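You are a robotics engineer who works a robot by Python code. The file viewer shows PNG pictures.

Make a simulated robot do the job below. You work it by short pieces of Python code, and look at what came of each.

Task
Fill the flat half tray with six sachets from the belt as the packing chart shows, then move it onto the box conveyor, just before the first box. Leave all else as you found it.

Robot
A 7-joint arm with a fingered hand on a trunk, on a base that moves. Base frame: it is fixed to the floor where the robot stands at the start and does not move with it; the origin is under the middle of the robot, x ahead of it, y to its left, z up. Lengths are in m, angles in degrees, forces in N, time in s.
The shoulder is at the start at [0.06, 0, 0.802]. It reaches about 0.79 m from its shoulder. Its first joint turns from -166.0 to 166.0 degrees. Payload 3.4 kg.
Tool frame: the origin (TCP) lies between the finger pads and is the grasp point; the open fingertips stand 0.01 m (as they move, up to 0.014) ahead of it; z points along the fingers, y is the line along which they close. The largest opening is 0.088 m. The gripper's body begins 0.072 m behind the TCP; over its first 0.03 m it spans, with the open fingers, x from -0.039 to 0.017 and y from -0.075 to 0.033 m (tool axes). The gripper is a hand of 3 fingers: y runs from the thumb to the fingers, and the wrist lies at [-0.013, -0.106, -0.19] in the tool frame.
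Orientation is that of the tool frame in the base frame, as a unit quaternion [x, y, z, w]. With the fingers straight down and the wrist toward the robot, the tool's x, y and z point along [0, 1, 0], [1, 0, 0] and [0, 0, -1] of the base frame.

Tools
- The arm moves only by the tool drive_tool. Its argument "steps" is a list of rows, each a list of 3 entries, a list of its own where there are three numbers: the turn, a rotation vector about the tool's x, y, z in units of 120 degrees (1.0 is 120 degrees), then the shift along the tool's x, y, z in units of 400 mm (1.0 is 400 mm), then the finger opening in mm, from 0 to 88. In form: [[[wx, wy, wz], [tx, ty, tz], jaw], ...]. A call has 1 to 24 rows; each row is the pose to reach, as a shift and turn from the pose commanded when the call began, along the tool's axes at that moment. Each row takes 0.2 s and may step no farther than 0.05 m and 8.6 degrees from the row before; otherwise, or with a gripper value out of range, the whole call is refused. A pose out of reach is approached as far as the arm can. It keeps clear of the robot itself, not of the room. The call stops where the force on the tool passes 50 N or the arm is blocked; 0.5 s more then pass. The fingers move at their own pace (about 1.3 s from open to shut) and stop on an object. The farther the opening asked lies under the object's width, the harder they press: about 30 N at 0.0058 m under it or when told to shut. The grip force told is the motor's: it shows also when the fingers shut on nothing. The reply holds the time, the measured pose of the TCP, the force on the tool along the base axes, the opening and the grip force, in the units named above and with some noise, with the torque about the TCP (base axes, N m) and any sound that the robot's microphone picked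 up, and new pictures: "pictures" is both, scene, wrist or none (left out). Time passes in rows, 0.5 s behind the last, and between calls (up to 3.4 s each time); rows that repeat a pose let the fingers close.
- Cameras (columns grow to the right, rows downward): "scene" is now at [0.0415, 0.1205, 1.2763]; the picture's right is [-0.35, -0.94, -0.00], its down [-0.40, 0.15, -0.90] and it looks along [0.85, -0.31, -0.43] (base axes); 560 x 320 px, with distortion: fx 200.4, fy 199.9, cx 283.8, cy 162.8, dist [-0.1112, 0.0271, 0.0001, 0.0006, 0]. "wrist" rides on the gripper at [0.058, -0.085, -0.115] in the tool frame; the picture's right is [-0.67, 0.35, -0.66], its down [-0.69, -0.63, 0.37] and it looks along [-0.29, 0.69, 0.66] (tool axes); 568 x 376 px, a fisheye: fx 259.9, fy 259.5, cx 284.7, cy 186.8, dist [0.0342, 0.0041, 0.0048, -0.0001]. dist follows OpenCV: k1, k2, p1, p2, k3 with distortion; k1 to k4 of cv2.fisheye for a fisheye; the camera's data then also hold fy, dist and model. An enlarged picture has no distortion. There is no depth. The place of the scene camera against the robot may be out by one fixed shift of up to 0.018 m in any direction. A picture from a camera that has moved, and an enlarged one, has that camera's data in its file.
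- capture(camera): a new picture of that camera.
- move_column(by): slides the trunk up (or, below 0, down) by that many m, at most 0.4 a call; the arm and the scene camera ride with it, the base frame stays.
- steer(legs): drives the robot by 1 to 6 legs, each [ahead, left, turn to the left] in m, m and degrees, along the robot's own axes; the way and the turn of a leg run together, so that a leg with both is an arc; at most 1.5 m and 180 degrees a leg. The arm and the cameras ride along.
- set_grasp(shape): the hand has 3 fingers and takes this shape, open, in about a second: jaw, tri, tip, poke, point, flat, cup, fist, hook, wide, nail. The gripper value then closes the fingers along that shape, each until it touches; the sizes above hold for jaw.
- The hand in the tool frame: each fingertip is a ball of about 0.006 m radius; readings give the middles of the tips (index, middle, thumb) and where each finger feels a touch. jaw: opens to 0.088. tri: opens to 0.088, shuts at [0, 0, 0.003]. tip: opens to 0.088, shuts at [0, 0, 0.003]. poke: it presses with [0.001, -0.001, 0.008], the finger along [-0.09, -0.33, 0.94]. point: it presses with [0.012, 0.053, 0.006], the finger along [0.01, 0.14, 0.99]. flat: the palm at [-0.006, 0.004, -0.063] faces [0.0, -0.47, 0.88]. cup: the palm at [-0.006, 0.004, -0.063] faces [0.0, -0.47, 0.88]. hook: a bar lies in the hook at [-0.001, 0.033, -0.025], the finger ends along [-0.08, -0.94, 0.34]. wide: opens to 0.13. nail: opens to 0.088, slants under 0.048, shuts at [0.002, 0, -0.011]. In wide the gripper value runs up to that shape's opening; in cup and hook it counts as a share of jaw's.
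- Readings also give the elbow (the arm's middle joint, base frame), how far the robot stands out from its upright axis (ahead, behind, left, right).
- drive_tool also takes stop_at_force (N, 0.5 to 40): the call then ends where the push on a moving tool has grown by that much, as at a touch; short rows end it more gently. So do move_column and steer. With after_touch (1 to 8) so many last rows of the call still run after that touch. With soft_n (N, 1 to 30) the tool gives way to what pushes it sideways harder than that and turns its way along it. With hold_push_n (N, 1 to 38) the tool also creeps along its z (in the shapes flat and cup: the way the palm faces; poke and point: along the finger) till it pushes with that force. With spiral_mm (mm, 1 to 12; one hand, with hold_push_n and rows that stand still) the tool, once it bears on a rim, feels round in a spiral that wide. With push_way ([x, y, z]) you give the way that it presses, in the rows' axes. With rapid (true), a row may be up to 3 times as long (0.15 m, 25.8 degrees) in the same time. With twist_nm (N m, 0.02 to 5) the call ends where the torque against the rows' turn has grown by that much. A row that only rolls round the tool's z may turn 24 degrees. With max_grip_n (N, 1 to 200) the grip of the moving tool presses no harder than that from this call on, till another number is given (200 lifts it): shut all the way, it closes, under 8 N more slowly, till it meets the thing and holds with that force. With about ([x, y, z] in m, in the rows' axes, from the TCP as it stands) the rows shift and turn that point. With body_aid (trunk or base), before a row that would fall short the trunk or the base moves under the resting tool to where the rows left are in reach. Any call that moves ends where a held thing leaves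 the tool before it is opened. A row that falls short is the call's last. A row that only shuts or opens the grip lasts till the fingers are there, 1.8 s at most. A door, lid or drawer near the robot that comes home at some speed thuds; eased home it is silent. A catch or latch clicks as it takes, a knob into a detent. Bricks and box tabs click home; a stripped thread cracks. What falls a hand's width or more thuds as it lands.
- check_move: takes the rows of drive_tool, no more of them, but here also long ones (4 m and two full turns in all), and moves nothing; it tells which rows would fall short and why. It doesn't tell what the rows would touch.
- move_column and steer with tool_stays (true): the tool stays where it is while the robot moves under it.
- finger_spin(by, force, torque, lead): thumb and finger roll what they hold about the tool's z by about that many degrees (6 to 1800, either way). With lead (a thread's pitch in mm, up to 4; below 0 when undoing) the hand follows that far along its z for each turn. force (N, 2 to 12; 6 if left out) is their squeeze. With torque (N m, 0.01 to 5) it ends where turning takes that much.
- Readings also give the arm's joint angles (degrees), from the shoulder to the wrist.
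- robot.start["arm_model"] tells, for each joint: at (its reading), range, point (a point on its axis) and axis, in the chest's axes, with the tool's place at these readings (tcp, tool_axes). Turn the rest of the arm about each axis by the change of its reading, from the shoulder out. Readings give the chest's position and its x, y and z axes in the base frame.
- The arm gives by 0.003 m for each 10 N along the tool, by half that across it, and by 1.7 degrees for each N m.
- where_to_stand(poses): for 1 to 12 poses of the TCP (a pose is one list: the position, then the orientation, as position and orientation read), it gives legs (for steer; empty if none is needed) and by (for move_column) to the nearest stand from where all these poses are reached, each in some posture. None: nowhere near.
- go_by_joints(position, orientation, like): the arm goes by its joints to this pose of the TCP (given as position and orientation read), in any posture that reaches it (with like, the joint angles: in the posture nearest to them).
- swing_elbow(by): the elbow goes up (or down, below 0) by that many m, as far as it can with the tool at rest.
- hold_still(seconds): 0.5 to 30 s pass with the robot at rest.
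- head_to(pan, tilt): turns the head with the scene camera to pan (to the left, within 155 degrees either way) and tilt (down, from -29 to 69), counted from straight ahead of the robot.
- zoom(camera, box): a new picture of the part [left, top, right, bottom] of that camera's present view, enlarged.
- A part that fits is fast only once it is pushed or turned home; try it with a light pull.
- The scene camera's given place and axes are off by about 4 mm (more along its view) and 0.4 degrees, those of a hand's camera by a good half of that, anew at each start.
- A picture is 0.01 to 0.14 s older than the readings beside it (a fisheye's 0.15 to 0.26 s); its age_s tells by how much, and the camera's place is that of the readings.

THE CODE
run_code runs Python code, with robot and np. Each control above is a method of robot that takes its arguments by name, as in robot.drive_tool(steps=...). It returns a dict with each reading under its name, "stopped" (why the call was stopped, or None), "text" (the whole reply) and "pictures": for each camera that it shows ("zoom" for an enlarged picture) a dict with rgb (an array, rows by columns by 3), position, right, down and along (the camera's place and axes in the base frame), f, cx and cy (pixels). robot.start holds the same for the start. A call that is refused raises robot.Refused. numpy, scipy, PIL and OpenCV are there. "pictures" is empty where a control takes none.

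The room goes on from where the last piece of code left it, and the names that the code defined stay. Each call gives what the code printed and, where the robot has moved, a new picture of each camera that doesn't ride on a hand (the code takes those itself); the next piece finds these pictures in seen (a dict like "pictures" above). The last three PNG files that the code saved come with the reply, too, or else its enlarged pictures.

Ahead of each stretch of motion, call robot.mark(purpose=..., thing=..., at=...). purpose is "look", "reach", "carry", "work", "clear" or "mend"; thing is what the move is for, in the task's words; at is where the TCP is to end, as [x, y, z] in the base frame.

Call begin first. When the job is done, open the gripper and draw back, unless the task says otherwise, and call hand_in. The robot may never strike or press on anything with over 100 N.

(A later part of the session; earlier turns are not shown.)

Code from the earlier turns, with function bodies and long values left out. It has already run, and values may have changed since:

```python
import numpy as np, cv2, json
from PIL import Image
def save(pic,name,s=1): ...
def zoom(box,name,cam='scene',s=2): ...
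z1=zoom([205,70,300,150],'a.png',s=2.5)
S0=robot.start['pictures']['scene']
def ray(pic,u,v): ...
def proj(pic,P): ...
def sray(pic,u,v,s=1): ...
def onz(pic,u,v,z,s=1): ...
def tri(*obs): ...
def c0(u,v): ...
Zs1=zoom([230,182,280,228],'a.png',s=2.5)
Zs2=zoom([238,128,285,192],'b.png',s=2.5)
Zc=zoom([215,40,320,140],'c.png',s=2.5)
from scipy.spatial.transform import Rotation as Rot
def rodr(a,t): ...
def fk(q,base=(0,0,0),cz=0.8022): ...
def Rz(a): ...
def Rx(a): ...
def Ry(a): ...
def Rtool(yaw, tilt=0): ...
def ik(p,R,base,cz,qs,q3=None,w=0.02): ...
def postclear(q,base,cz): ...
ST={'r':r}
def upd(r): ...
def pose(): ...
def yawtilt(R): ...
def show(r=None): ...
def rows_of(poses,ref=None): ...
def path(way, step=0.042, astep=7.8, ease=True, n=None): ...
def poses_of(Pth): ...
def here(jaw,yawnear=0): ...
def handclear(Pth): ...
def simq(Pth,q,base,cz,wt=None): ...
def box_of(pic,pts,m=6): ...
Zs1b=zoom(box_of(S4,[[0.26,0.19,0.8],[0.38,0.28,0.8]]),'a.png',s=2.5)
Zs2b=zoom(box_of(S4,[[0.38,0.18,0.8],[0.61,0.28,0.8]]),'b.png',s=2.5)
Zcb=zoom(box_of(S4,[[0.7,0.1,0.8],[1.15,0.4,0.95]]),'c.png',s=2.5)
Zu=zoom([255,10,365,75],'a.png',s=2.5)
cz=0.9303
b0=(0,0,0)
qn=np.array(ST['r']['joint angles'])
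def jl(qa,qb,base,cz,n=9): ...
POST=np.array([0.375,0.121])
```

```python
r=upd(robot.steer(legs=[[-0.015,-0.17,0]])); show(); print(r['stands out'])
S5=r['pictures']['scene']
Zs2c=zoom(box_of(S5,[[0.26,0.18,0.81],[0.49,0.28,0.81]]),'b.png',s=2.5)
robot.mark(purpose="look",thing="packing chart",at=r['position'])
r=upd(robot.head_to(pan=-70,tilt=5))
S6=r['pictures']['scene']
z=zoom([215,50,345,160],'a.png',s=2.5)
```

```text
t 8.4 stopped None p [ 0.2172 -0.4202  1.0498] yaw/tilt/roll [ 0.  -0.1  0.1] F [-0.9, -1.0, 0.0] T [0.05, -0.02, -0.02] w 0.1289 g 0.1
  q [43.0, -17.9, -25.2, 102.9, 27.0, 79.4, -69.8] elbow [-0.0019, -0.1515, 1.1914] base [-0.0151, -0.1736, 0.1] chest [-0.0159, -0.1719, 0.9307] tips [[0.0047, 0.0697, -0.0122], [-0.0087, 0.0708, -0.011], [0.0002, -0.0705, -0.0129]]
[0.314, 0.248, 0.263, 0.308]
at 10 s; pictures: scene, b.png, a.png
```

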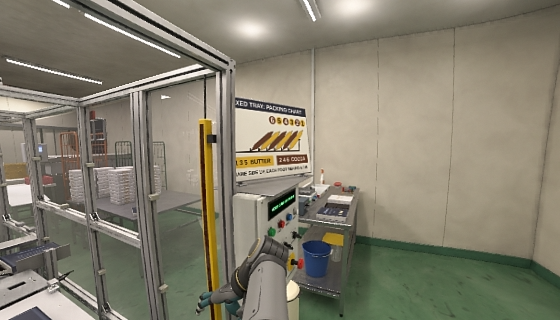

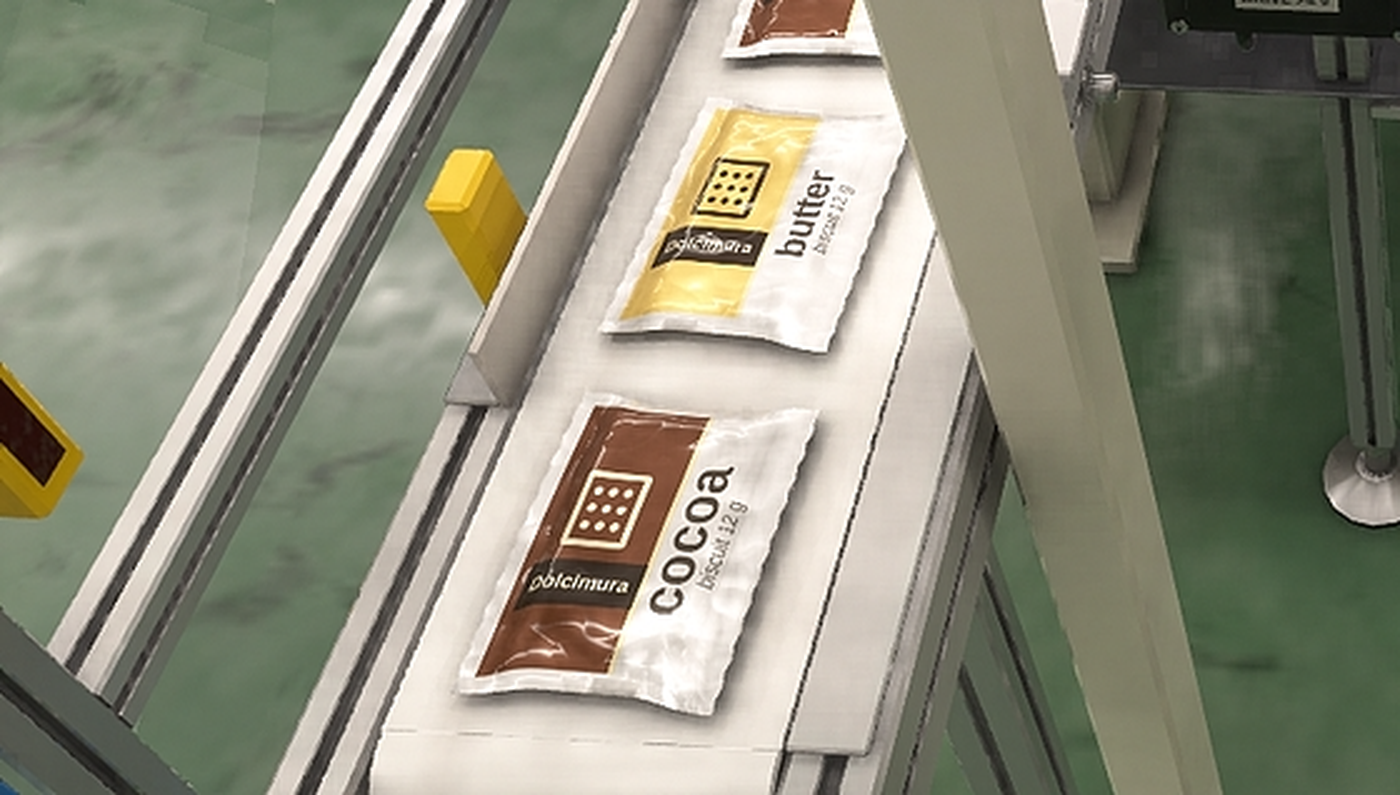

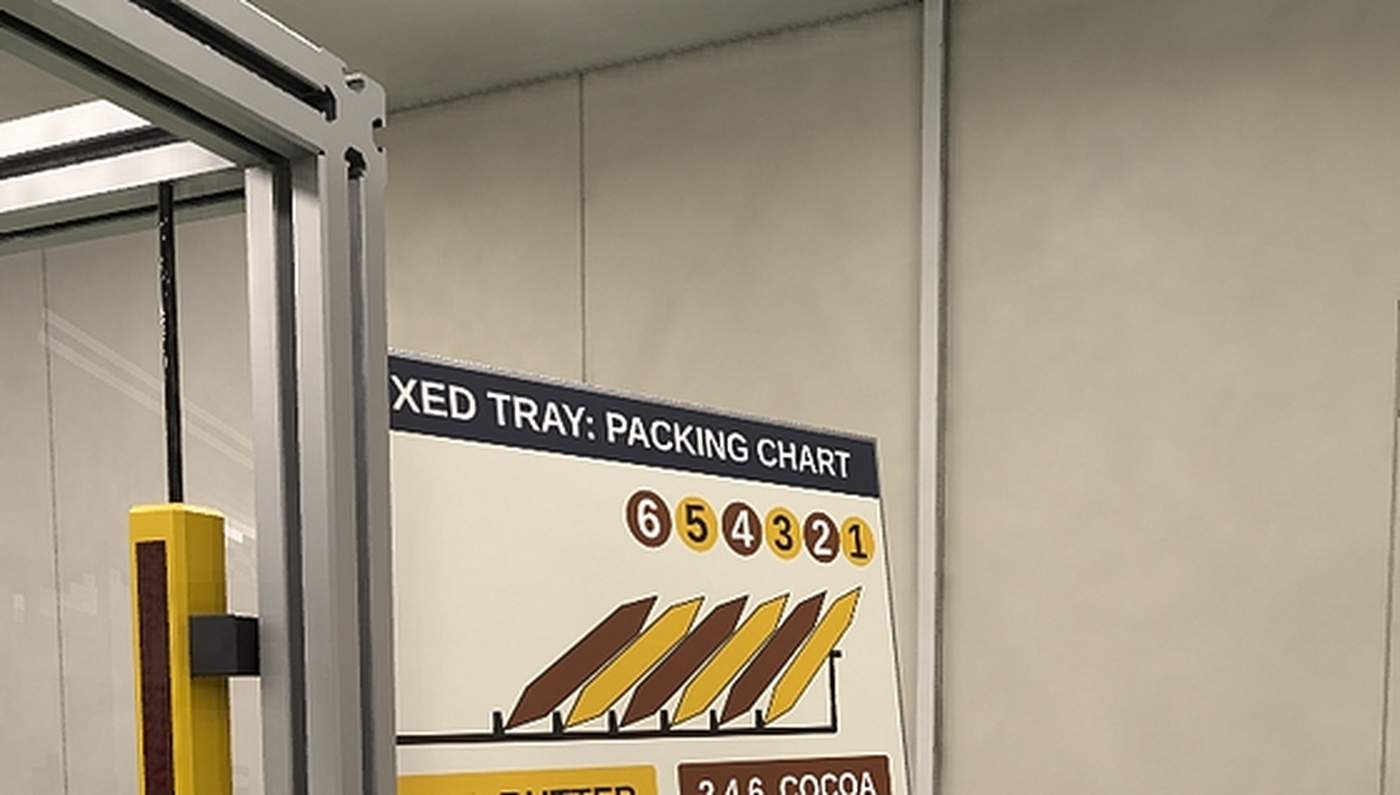

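```python
o,d=sray(z,320,160,2.5); t=np.hypot(0.315-o[0],-0.6-o[1])/np.hypot(d[0],d[1]); print('beam underside z',o+t*d)
Zch=zoom([228,92,318,186],'a.png',s=2.5)
Zch2=zoom([232,122,312,160],'b.png',s=2.5)
print(tri((z1,929,232,2.5),(z,876,438,2.5)),tri((z1,675,285,2.5),(z,648,518,2.5)),tri((z1,510,487,2.5),(z,497,713,2.5)),tri((z1,890,563,2.5),(z,834,729,2.5)))
```

```text
beam underside z [ 0.315 -0.6    1.659]
(array([ 0.2077, -1.0882,  1.6252]), [0.0006, 0.0006]) (array([ 0.2898, -0.872 ,  1.5473]), [0.001, 0.001]) (array([ 0.3276, -0.7584,  1.4342]), [0.0011, 0.0011]) (array([ 0.211 , -0.9965,  1.4212]), [0.0008, 0.0008])
at 10 s; pictures: a.png, b.png
```

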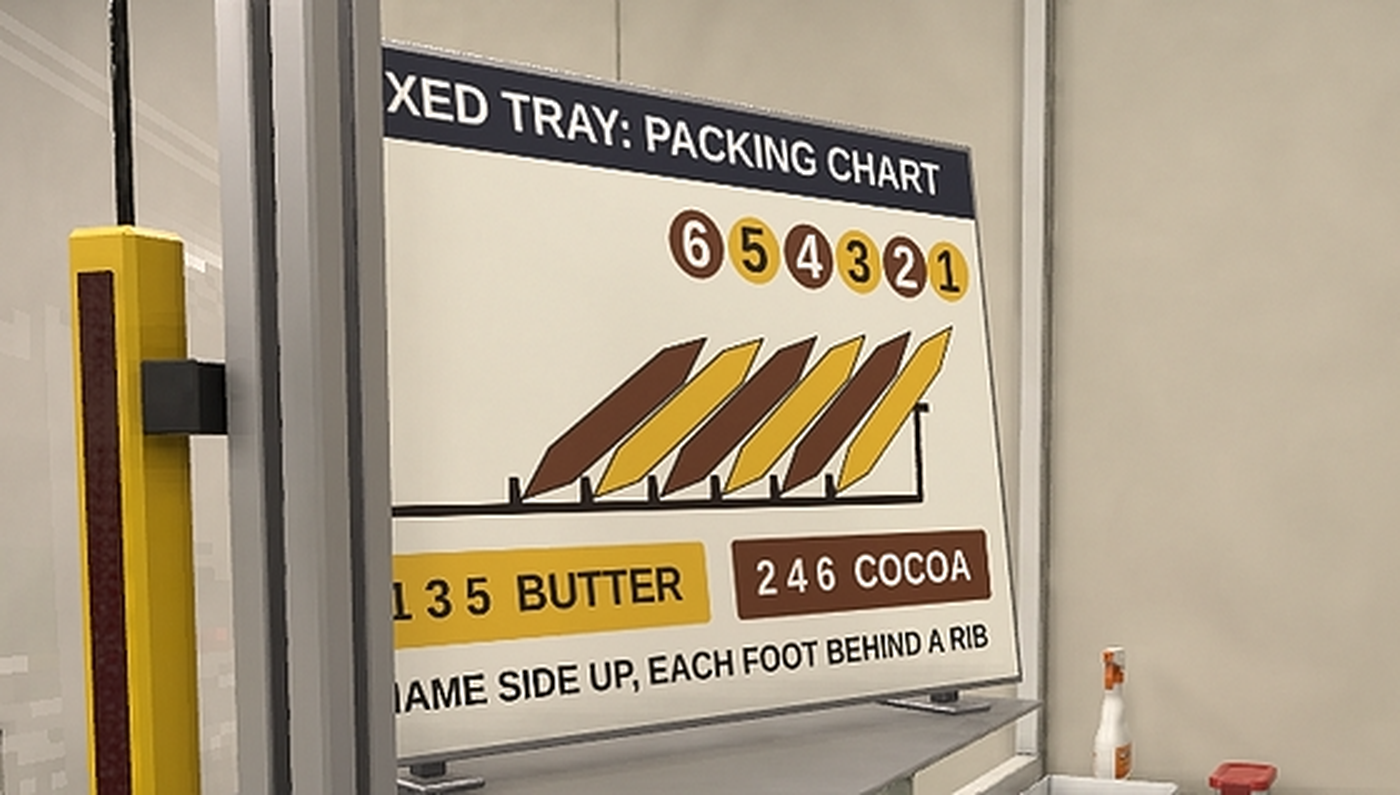

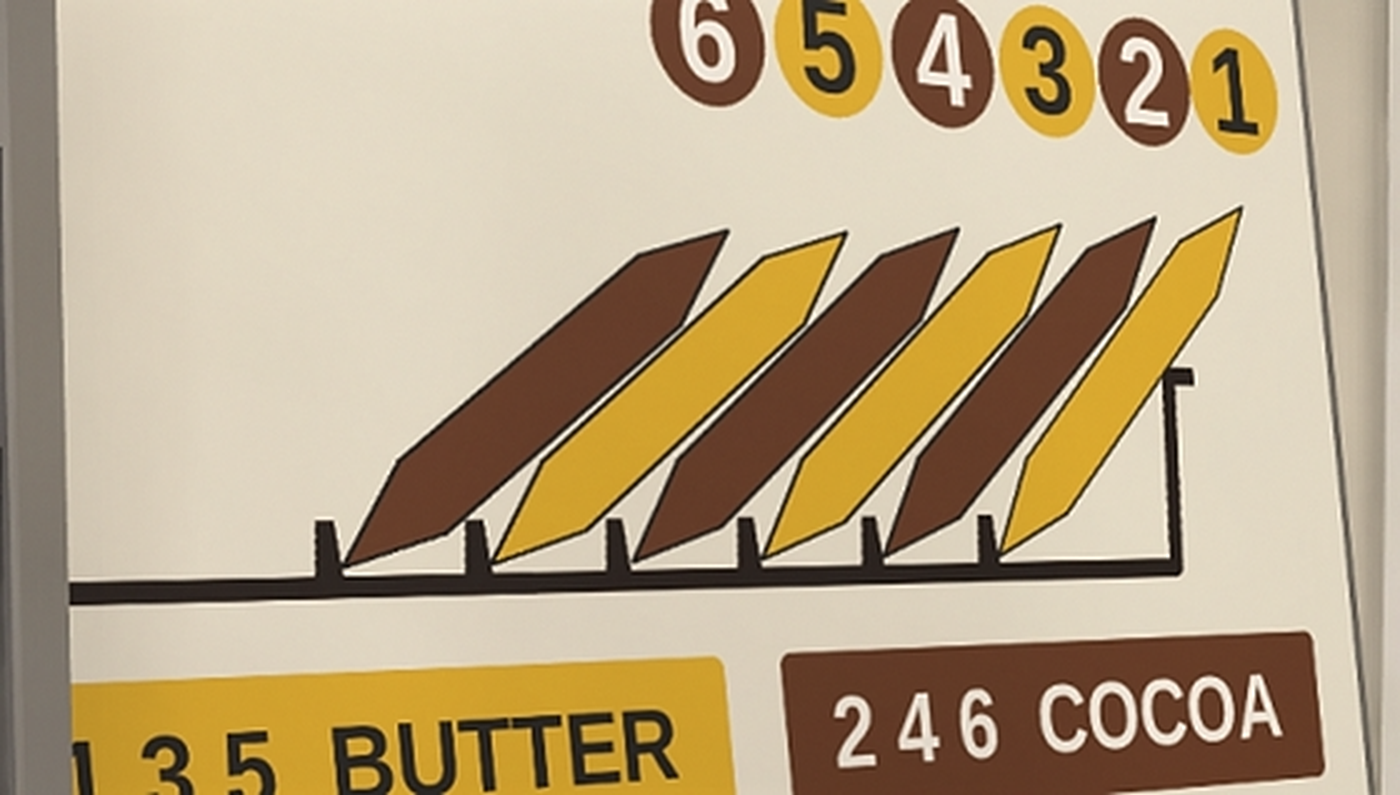

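```python
robot.mark(purpose="reach",thing="butter sachet (1)",at=[0.428,0.237,0.805])
r=upd(robot.head_to(pan=25,tilt=50))
def basepose():
    r=ST['r']; c=r['chest position']; ax=np.array(r['chest axes']); return (c[0],c[1],np.degrees(np.arctan2(ax[0][1],ax[0][0]))),c[2]
bA,cz=basepose(); print(bA,cz)
pg=[0.25,0.01,0.935]
q,e=ik(np.array(pg),Rtool(10),bA,cz,np.array([-70,-25,-20,130,-40,55,70.]),-20); print(q.round(0),e); jl(np.array(r['joint angles']),q,bA,cz,7)
def quat(R): return Rot.from_matrix(R).as_quat().tolist()
r=upd(robot.go_by_joints(position=pg,orientation=quat(Rtool(10)),like=q.tolist())); show()
W1=robot.capture(camera='wrist')['pictures']['wrist']; save(W1,'a.png',2)
Pth=path([here(128),[0.235,0.13,0.91,12,0,118],[0.265,0.22,0.90,8,0,110],[0.33,0.24,0.89,0,0,106],[0.415,0.237,0.865,-6,0,106]])
c=robot.check_move(steps=rows_of(poses_of(Pth))); print(len(Pth),handclear(Pth),c['text'])
```

```text
(-0.0159, -0.1716, np.float64(0.08594360481195855)) 0.9307
[-85. -40. -20. 139. -49.  65.  74.] 6.454186861270464e-05
   [ 0.218 -0.422  1.051] [ 0. -0.  0.] el [-0.   -0.15  1.19] [0.416 0.438 0.543 0.518] tip 0.529
   [ 0.263 -0.345  1.019] [  2.   7. -11.] el [-0.02 -0.16  1.18] [0.416 0.455 0.458 0.434] tip 0.447
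   [ 0.285 -0.271  0.992] [  2.   6. -20.] el [-0.04 -0.19  1.18] [0.416 0.417 0.381 0.348] tip 0.373
   [ 0.293 -0.202  0.969] [  0.   0. -23.] el [-0.04 -0.22  1.17] [0.416 0.33  0.312 0.266] tip 0.305
   [ 0.293 -0.136  0.951] [ -0.  -5. -19.] el [-0.03 -0.26  1.17] [0.416 0.255 0.247 0.202] tip 0.238
   [ 0.281 -0.065  0.939] [  3.  -6. -10.] el [-0.   -0.29  1.16] [0.416 0.221 0.185 0.176] tip 0.163
   [0.25  0.01  0.935] [10. -0. -0.] el [ 0.04 -0.31  1.15] [0.416 0.243 0.142 0.207] tip 0.087
t 16.0 stopped None p [0.2482 0.011  0.9343] yaw/tilt/roll [10.2  0.2  0.3] F [-0.2, 0.1, -0.8] T [0.01, 0.02, 0.0] w 0.1289 g 0.1
  q [-79.9, -39.0, -16.5, 139.7, -46.2, 62.2, 71.6] elbow [0.0293, -0.3086, 1.1551] base [-0.0151, -0.1735, 0.1] chest [-0.0151, -0.1715, 0.9299] tips [[0.0047, 0.0697, -0.0122], [-0.0087, 0.0708, -0.011], [0.0002, -0.0705, -0.0129]]
11 0.034 every row is in reach
fingertips at the last pose, as now bent (base frame): [[0.488, 0.232, 0.876], [0.487, 0.218, 0.875], [0.347, 0.243, 0.877]]
at 16 s; pictures: scene, a.png
```

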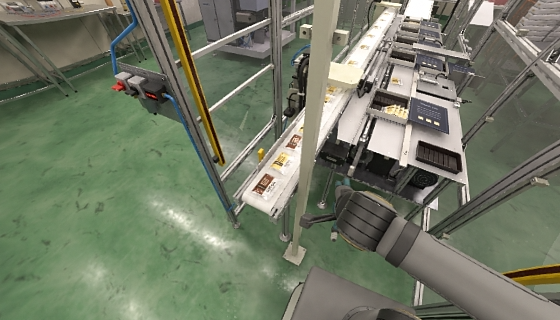

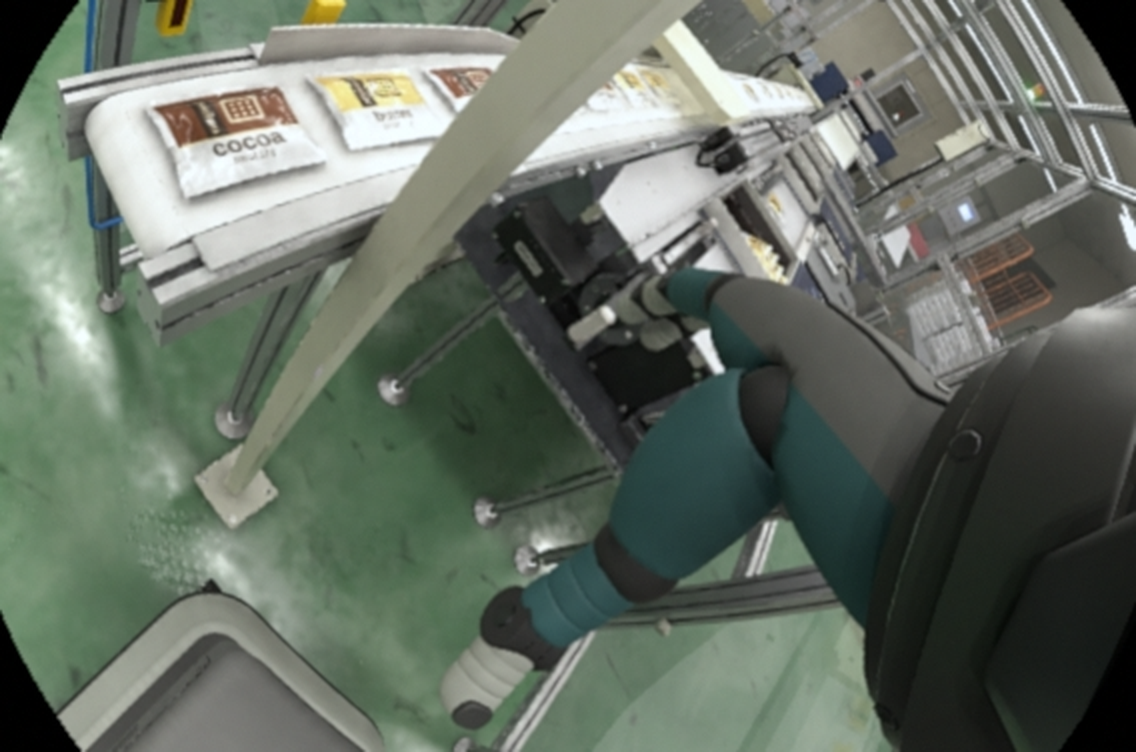

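```python
W1z=zoom([55,20,235,120],'b.png',cam='wrist',s=2)
for u,v in [(421,165),(513,170),(300,340),(350,345)]:
    o,d=sray(W1,u,v,2); print(o,np.degrees(np.arctan2(d[1],d[0])).round(2),[(o[1]+d[1]/d[0]*(x-o[0])).round(3) for x in (0.355,0.365,0.385,0.395)])
def drive(Pth,**k):
    r=upd(robot.drive_tool(steps=rows_of(poses_of(Pth)),**k)); show(); return r
r=drive(Pth)
W2=robot.capture(camera='wrist')['pictures']['wrist']; save(W2,'a.png',2)
bA,cz=basepose(); print(postclear(np.array(r['joint angles']),bA,cz))
S7=robot.capture(camera='scene')['pictures']['scene']
Z7=zoom(box_of(S7,[[0.3,0.12,0.8],[0.52,0.3,0.8],[0.3,0.24,1.1]]),'c.png',s=2.5)
```

```text
[0.1546 0.0528 1.0495] 24.58 [np.float64(0.144), np.float64(0.149), np.float64(0.158), np.float64(0.163)]
[0.1546 0.0528 1.0495] 14.95 [np.float64(0.106), np.float64(0.109), np.float64(0.114), np.float64(0.117)]
[0.1546 0.0528 1.0495] 25.18 [np.float64(0.147), np.float64(0.152), np.float64(0.161), np.float64(0.166)]
[0.1546 0.0528 1.0495] 15.88 [np.float64(0.11), np.float64(0.113), np.float64(0.118), np.float64(0.121)]
t 19.6 stopped None p [0.4193 0.2351 0.8622] yaw/tilt/roll [-6.2 -0.4 -0.1] F [-0.5, 0.4, -0.5] T [-0.03, -0.02, 0.04] w 0.1047 g 0.0
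  q [-67.5, 36.9, -16.8, 73.1, -27.1, 55.9, 74.0] elbow [0.1233, -0.0116, 1.1199] base [-0.0151, -0.1735, 0.1] chest [-0.015, -0.1716, 0.9318] tips [[0.0049, 0.0576, -0.0026], [-0.0088, 0.0587, -0.0019], [0.0006, -0.0595, -0.0029]]
   {"joints allow a turn about the tool's z of": [40.0, -130.0]}
[0.257 0.093 0.094 0.162]
at 20 s; pictures: scene, b.png, a.png, c.png
```

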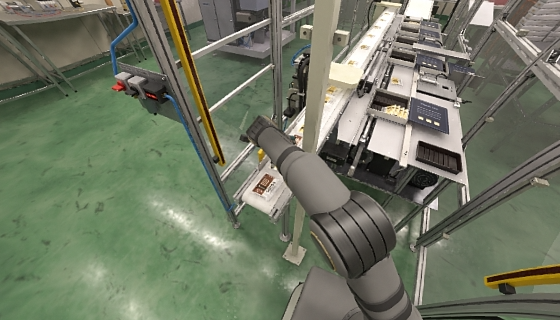

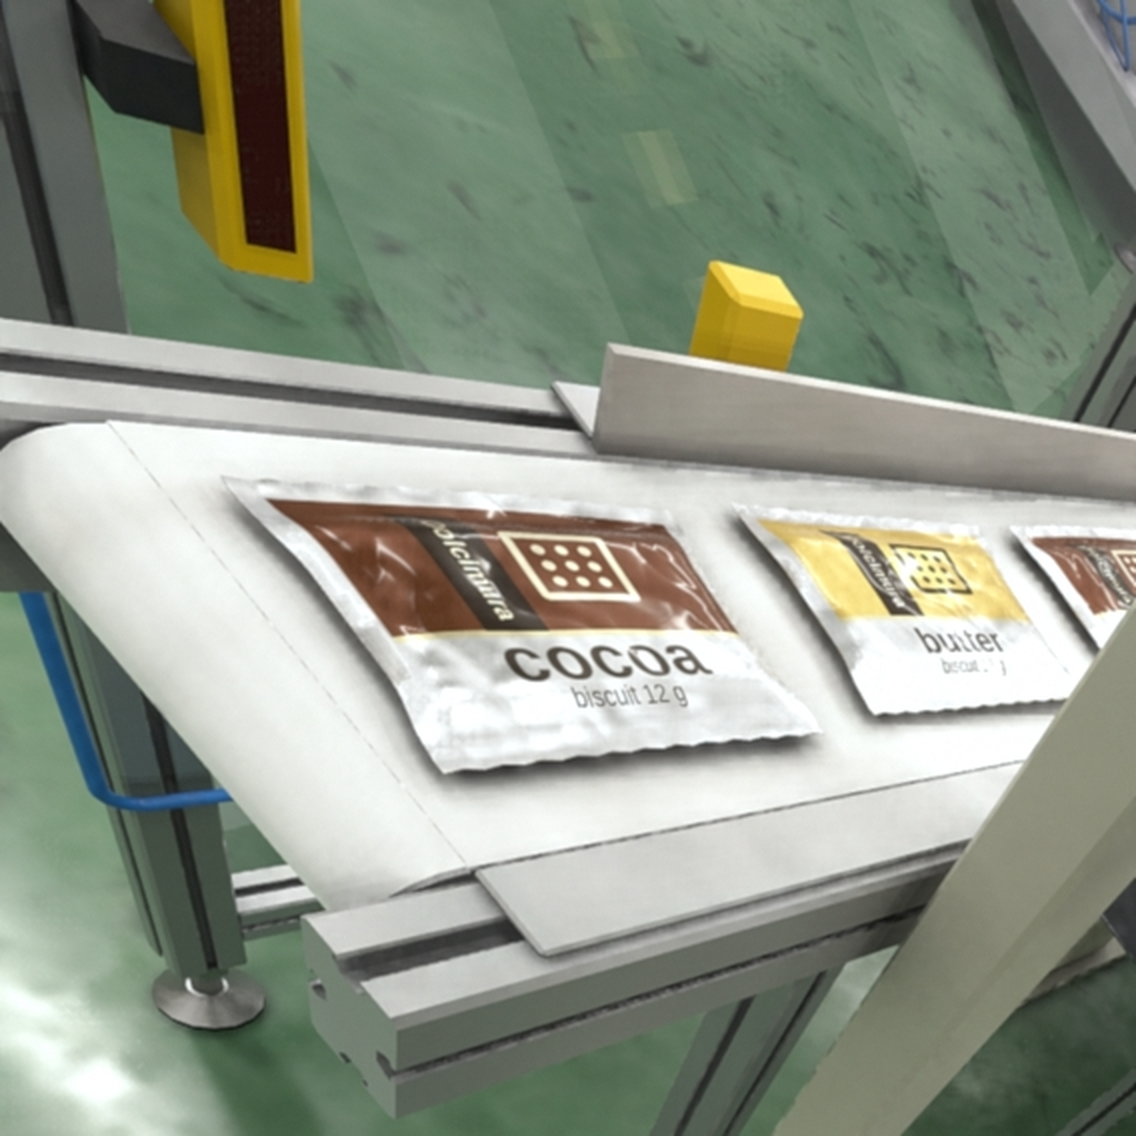

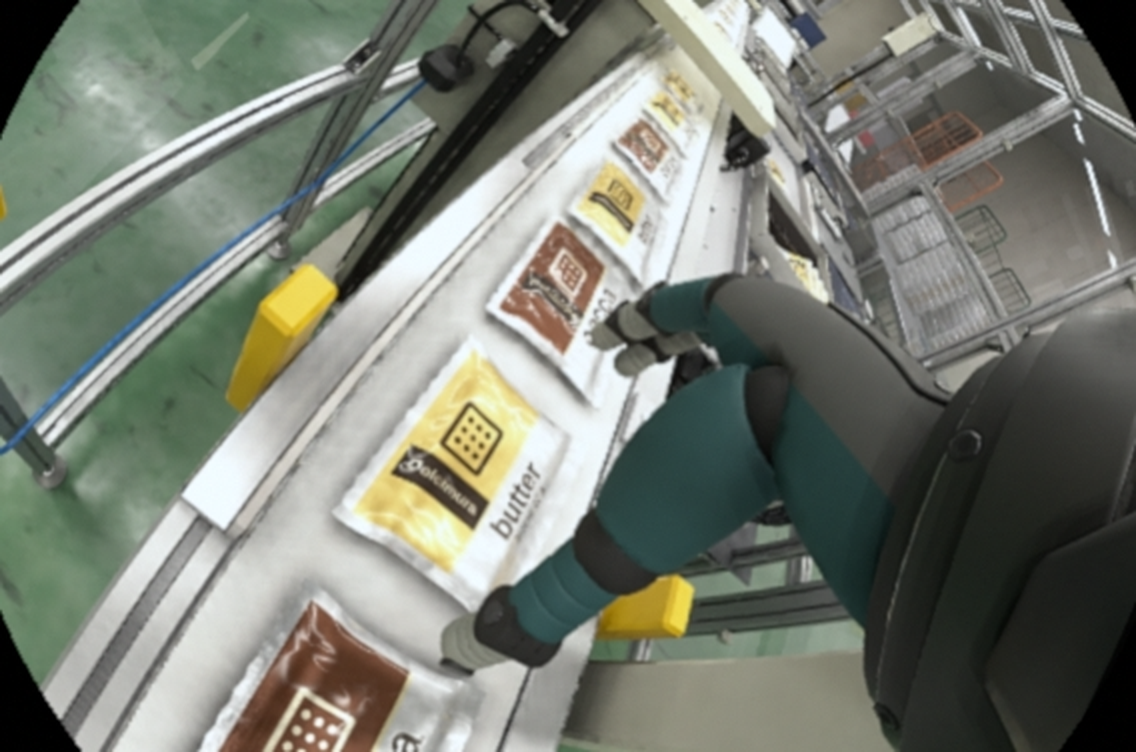

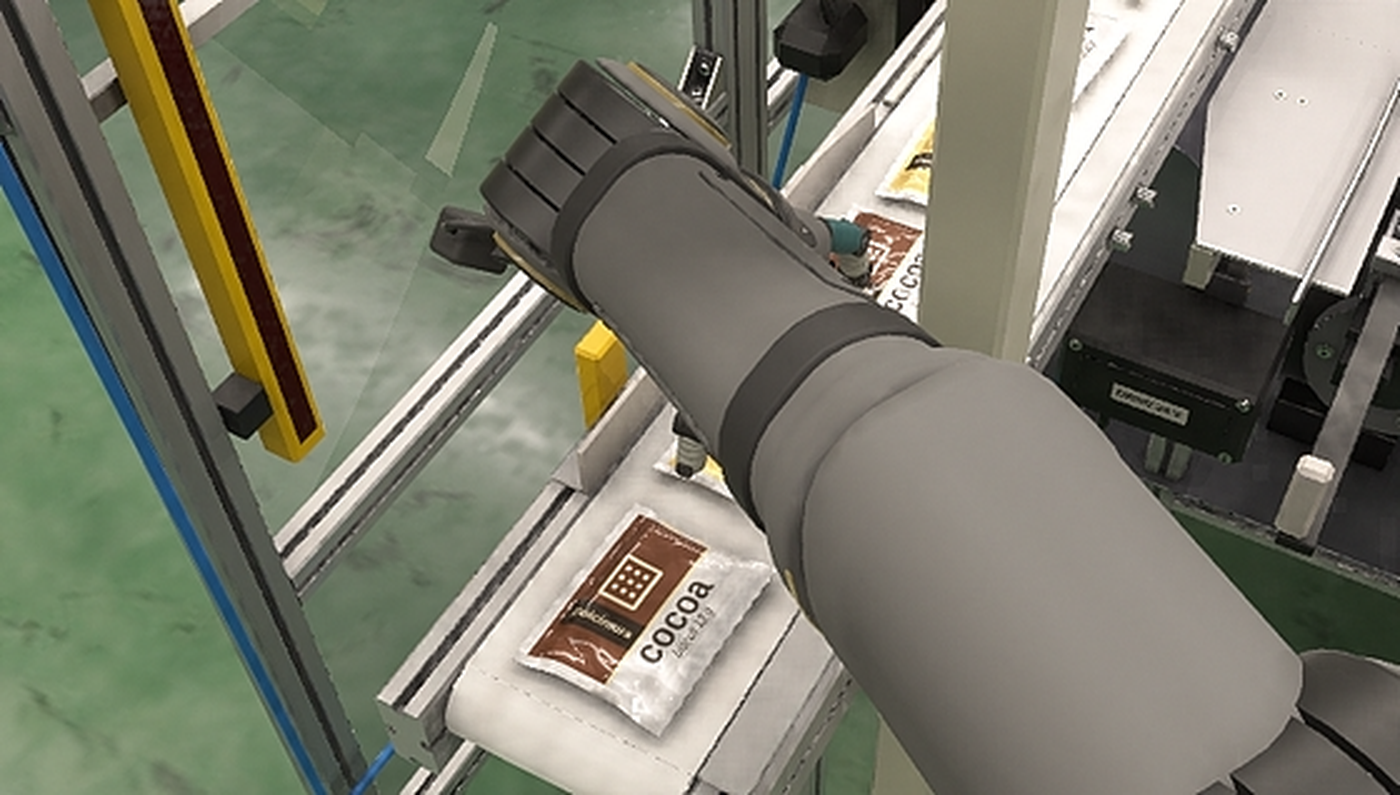

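```python
CMD={}
p1,R1=np.array([0.2482,0.011,0.9343]),None
# commanded pose: the joint move's target, carried on by the rows
CMD['p']=np.array([0.415,0.237,0.865])+(np.array([0.25,0.01,0.935])-p1); CMD['R']=Rtool(-6.2)
print(CMD['p'],pose()[0])
W2z=zoom([150,140,330,350],'a.png',cam='wrist',s=2)
W2y=zoom([230,85,350,215],'b.png',cam='wrist',s=2)
def overlay(pic,name,pts=(),circ=(),lines=(),s=2):
    im=np.array(Image.fromarray(np.asarray(pic['rgb']).astype(np.uint8)).resize((int(pic['rgb'].shape[1]*s),int(pic['rgb'].shape[0]*s)),Image.LANCZOS))
    def px(P): return (proj(pic,P)+.5)*s-.5
    for P in pts: cv2.drawMarker(im,tuple(np.round(px(P)).astype(int).tolist()),(255,0,0),cv2.MARKER_CROSS,14,1)
    for P,rad in circ:
        d=np.array(P)-pic['position']; d/=np.linalg.norm(d); a=np.cross(d,[0.3,0.5,0.8]); a/=np.linalg.norm(a); b=np.cross(d,a)
        pl=np.array([px(P+rad*(np.cos(t)*a+np.sin(t)*b)) for t in np.linspace(0,6.29,30)])
        cv2.polylines(im,[np.round(pl*16).astype(np.int32)],True,(0,255,0),1,cv2.LINE_AA,4)
    for a,b in lines:
        pl=np.array([px(np.array(a)+(np.array(b)-a)*t) for t in np.linspace(0,1,12)])
        cv2.polylines(im,[np.round(pl*16).astype(np.int32)],False,(0,200,255),1,cv2.LINE_AA,4)
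    Image.fromarray(im).save(name)
def tips(r=None):
    r=r or ST['r']; p=np.array(r['position']); R=Rot.from_quat(r['orientation']).as_matrix(); return [p+R@np.array(t) for t in r['fingertips']]
overlay(W2z,'a.png',circ=[(t,0.006) for t in tips()])
overlay(Z7,'c.png',circ=[(t,0.006) for t in tips()],s=2.5)
```

```text
[0.4168 0.236  0.8657] [0.4193 0.2351 0.8622]
at 20 s; pictures: b.png, a.png, c.png
```

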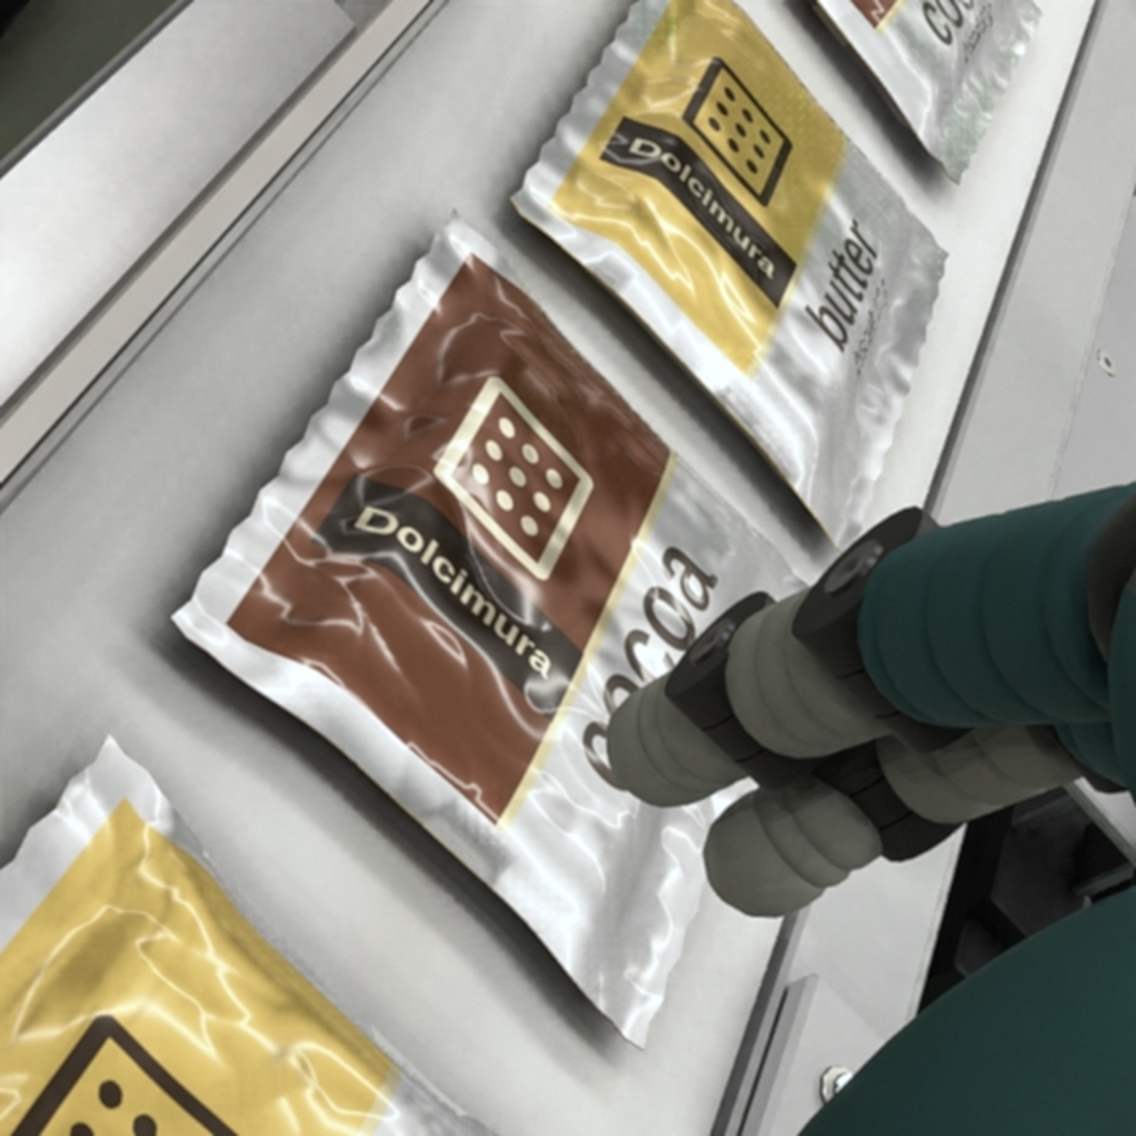

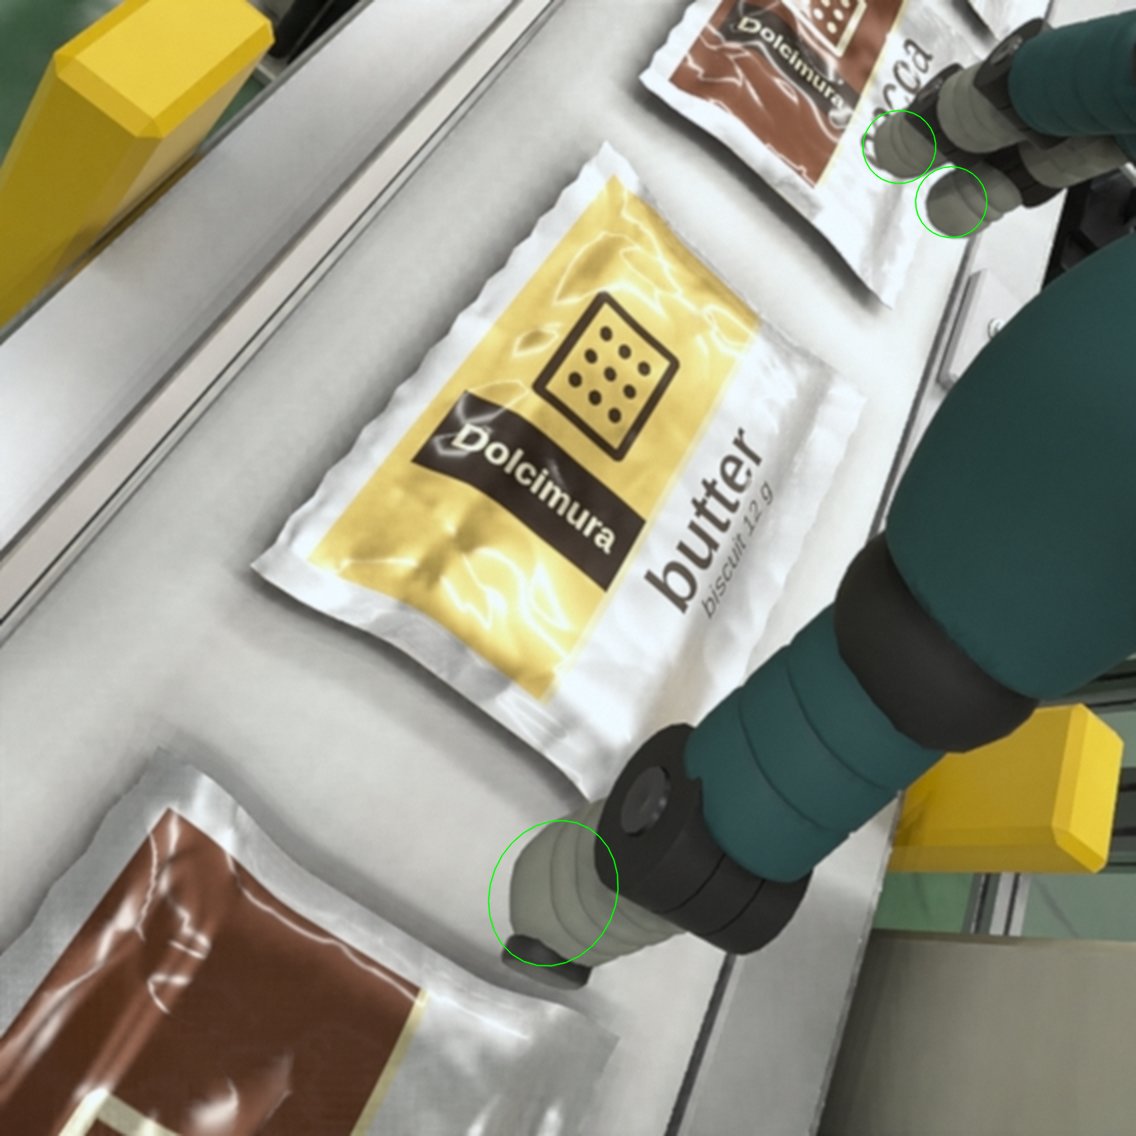

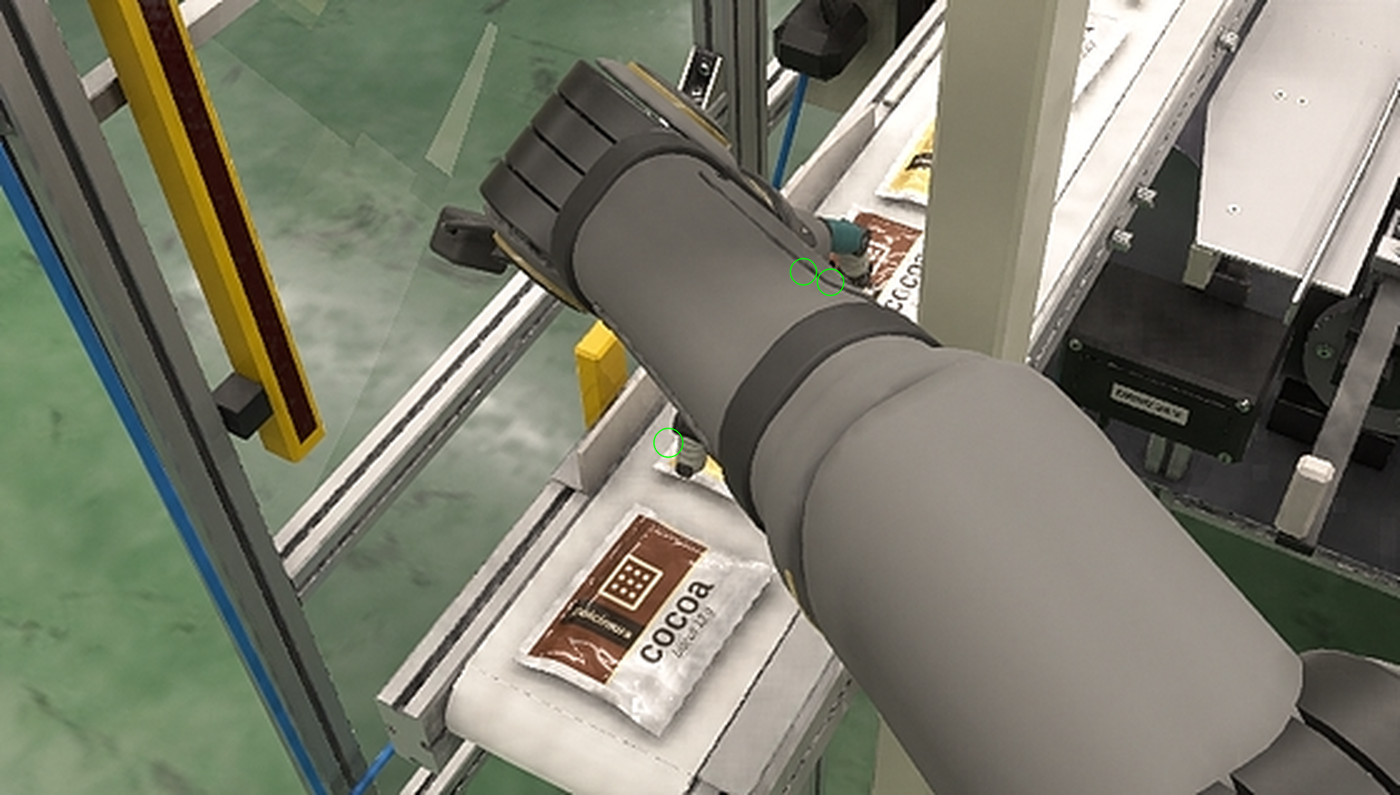

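```python
for k,a,b in [('2NL',(733,505),(251,568)),('2NR',(875,715),(587,797)),('2FL',(978,526),(607,141)),('icon',(929,568),(610,374)),('1FL',(672,511),(161,745)),('1FR',(821,733),(619,1033)),('3NL',(1010,527),(640,77)),('1 col corner',(664,525),(169,808))]:
    print(k,tri((W1z,*a,2),(W2z,*b,2)))
def rect(c):
    c=np.array(c); e=(c[2]-c[1]+c[3]-c[0])/2; w=(c[0]-c[1]+c[3]-c[2])/2
    return c.mean(0).round(4),np.linalg.norm(e).round(4),np.linalg.norm(w).round(4),np.degrees(np.arctan2(e[1],e[0])).round(1),np.degrees(np.arctan2(-w[0],w[1])).round(1)
for z in (0.802,0.805,0.808):
    print(z,rect([onz(W2z,u,v,z,2) for u,v in [(251,568),(587,797),(868,397),(607,141)]]),rect([onz(W2y,u,v,z,2) for u,v in [(173,618),(641,1049),(835,612),(456,208)]]),rect([onz(W2y,u,v,z,2) for u,v in [(511,201),(836,550),(948,254),(680,-55)]]))
    print('   ',rect([onz(W1z,u,v,z,2) for u,v in [(221,476),(443,773),(821,733),(672,511)]]))
```

```text
2NL (array([0.3854, 0.2739, 0.8168]), [0.0001, 0.0001])
2NR (array([0.3863, 0.209 , 0.8054]), [0.0022, 0.0022])
2FL (array([0.477 , 0.2644, 0.8193]), [0.0003, 0.0003])
icon (array([0.4354, 0.2452, 0.8229]), [0.0003, 0.0003])
1FL (array([0.364 , 0.2712, 0.8173]), [0.0001, 0.0001])
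1FR (array([0.3574, 0.1989, 0.8166]), [0.0007, 0.0007])
3NL (array([0.4958, 0.2653, 0.818 ]), [0.0001, 0.0001])
1 col corner (array([0.3587, 0.2666, 0.8173]), [0.0001, 0.0001])
0.802 (array([0.4375, 0.2304, 0.802 ]), np.float64(0.1019), np.float64(0.0713), np.float64(-10.9), np.float64(-5.0)) (array([0.5603, 0.2185, 0.802 ]), np.float64(0.1012), np.float64(0.0829), np.float64(-3.7), np.float64(-1.7)) (array([0.6744, 0.2114, 0.802 ]), np.float64(0.1025), np.float64(0.077), np.float64(-2.4), np.float64(-0.4))
    (array([0.3239, 0.2506, 0.802 ]), np.float64(0.0997), np.float64(0.0778), np.float64(-4.3), np.float64(-5.7))
0.805 (array([0.4358, 0.2316, 0.805 ]), np.float64(0.1002), np.float64(0.0701), np.float64(-10.9), np.float64(-5.0)) (array([0.5565, 0.2199, 0.805 ]), np.float64(0.0994), np.float64(0.0815), np.float64(-3.7), np.float64(-1.7)) (array([0.6687, 0.2129, 0.805 ]), np.float64(0.1007), np.float64(0.0757), np.float64(-2.4), np.float64(-0.4))
    (array([0.3218, 0.2482, 0.805 ]), np.float64(0.0985), np.float64(0.0769), np.float64(-4.3), np.float64(-5.7))
0.808 (array([0.4341, 0.2328, 0.808 ]), np.float64(0.0985), np.float64(0.0688), np.float64(-10.9), np.float64(-5.0)) (array([0.5527, 0.2213, 0.808 ]), np.float64(0.0977), np.float64(0.08), np.float64(-3.7), np.float64(-1.7)) (array([0.6629, 0.2145, 0.808 ]), np.float64(0.099), np.float64(0.0744), np.float64(-2.4), np.float64(-0.4))
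    (array([0.3198, 0.2458, 0.808 ]), np.float64(0.0973), np.float64(0.0759), np.float64(-4.3), np.float64(-5.7))
at 20 s; pictures: none, as the robot has not moved
```

```python
SOFF=np.array([0.001,0.008,0.007])
def drive(Pth,quiet=False,**k):
    P=poses_of(Pth)
    ref=(CMD['p'],CMD['R'])
    r=upd(robot.drive_tool(steps=rows_of(P,ref),**k))
    if r['stopped']: CMD['p'],CMD['R']=pose()
    else: CMD['p'],CMD['R']=np.array(P[-1][0]),P[-1][1]
    if not quiet: show(); print('  err',((pose()[0]-P[-1][0])*1000).round(1))
    return r
def cmd(jaw,yawnear=0):
    y,t,_=yawtilt(CMD['R']); y=(y-yawnear+180)%360-180+yawnear
    return [*CMD['p'],y,t,jaw]
CMD['p'],CMD['R']=pose()
Pth=np.array([[0.424,0.240,0.852,-6,0,104],[0.429,0.2448,0.838,-6,0,104],[0.429,0.2448,0.828,-6,0,104]])
r=drive(Pth)
W3z=zoom([170,130,370,370],'a.png',cam='wrist',s=2)
t=tips(); print(t)
```

```text
t 20.7 stopped None p [0.426  0.2436 0.8292] yaw/tilt/roll [-6.2 -0.  -0.3] F [0.3, -0.4, 0.0] T [-0.02, 0.02, 0.0] w 0.1067 g 0.2
  q [-66.5, 42.1, -16.5, 70.9, -26.6, 52.9, 75.5] elbow [0.1357, 0.0077, 1.1031] base [-0.0151, -0.1735, 0.1] chest [-0.015, -0.1716, 0.9318] tips [[0.0052, 0.057, -0.0034], [-0.0089, 0.0581, -0.0017], [-0.0007, -0.0581, -0.0018]]
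   {"joints allow a turn about the tool's z of": [30.0, -130.0]}
  err [-3.  -1.2  1.2]
[array([0.4832, 0.2427, 0.8323]), array([0.4828, 0.2285, 0.8306]), array([0.3682, 0.2491, 0.8313])]
at 21 s; pictures: scene, a.png
```

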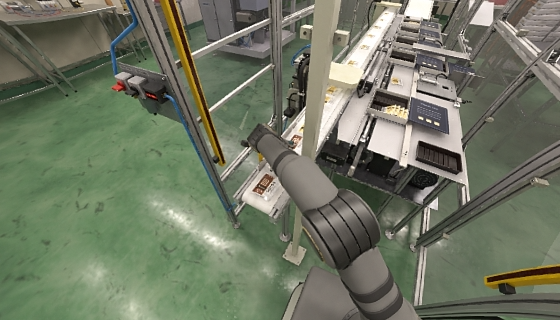

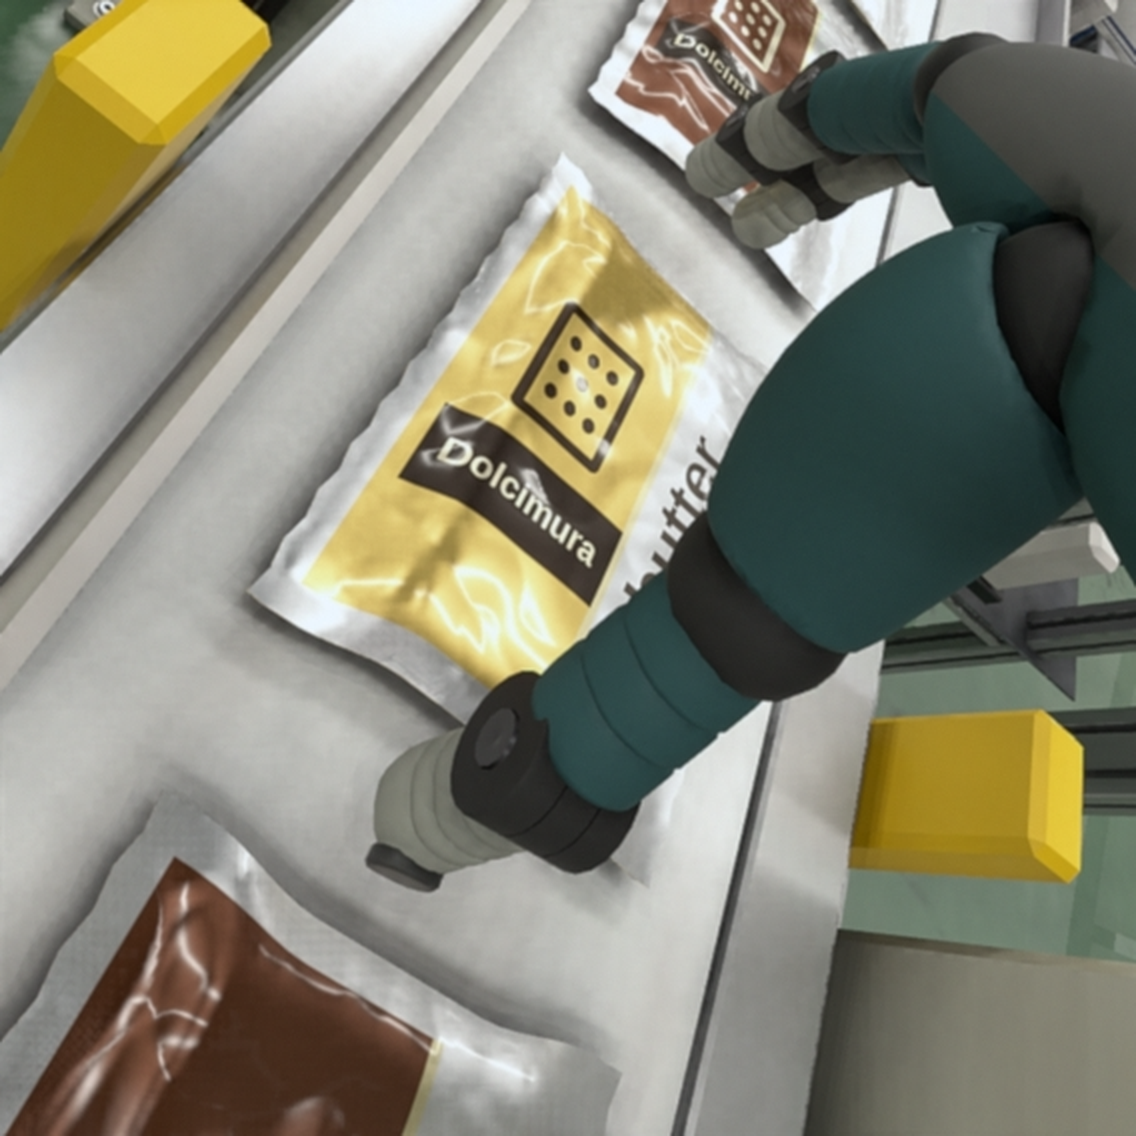

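```python
for i in range(5):
    c=robot.capture(camera='wrist'); print(c.get('time_s'),c.get('position'),c.get('orientation'),c['pictures']['wrist']['position'],c.get('fingertips'),c.get('ft_force'))
print(c['text']); print(W3z['position'])
for k,a,b,c_ in [('2NL',(733,505),(251,568),(248,592)),('2FL',(978,526),(607,141),(563,153)),('icon',(929,568),(610,374),(582,384)),('1 col corner',(664,525),(169,808),(176,857)),('3NL',(1010,527),(640,77),(588,92))]:
    print(k,tri((W1z,*a,2),(W2z,*b,2),(W3z,*c_,2)),tri((W2z,*b,2),(W3z,*c_,2)))
print([onz(W3z,u,v,0.817,2) for u,v in [(248,592),(648,884),(563,153)]])
```

```text
None None None [0.3496 0.3119 0.9444] None None
None None None [0.3496 0.3119 0.9444] None None
None None None [0.3496 0.3119 0.9444] None None
None None None [0.3496 0.3119 0.9444] None None
None None None [0.3496 0.3119 0.9444] None None
taken
[0.3496 0.3119 0.9444]
2NL (array([0.3859, 0.2746, 0.816 ]), [0.0002, 0.0008, 0.0008]) (array([0.3902, 0.2711, 0.8008]), [0.0003, 0.0003])
2FL (array([0.4776, 0.265 , 0.8183]), [0.0008, 0.0007, 0.0011]) (array([0.4874, 0.2619, 0.8072]), [0.0003, 0.0003])
icon (array([0.4362, 0.2458, 0.8221]), [0.0002, 0.0009, 0.0008]) (array([0.4432, 0.2409, 0.8116]), [0.0004, 0.0004])
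1 col corner (array([0.3593, 0.2672, 0.8165]), [0.0002, 0.0009, 0.0008]) (array([0.3606, 0.2634, 0.8033]), [0.0001, 0.0001])
3NL (array([0.4964, 0.2658, 0.8169]), [0.0006, 0.0007, 0.0011]) (array([0.508 , 0.2626, 0.8055]), [0.0002, 0.0002])
[array([0.3858, 0.2757, 0.817 ]), array([0.3789, 0.2041, 0.817 ]), array([0.4779, 0.2656, 0.817 ])]
at 21 s; pictures: none, as the robot has not moved
```

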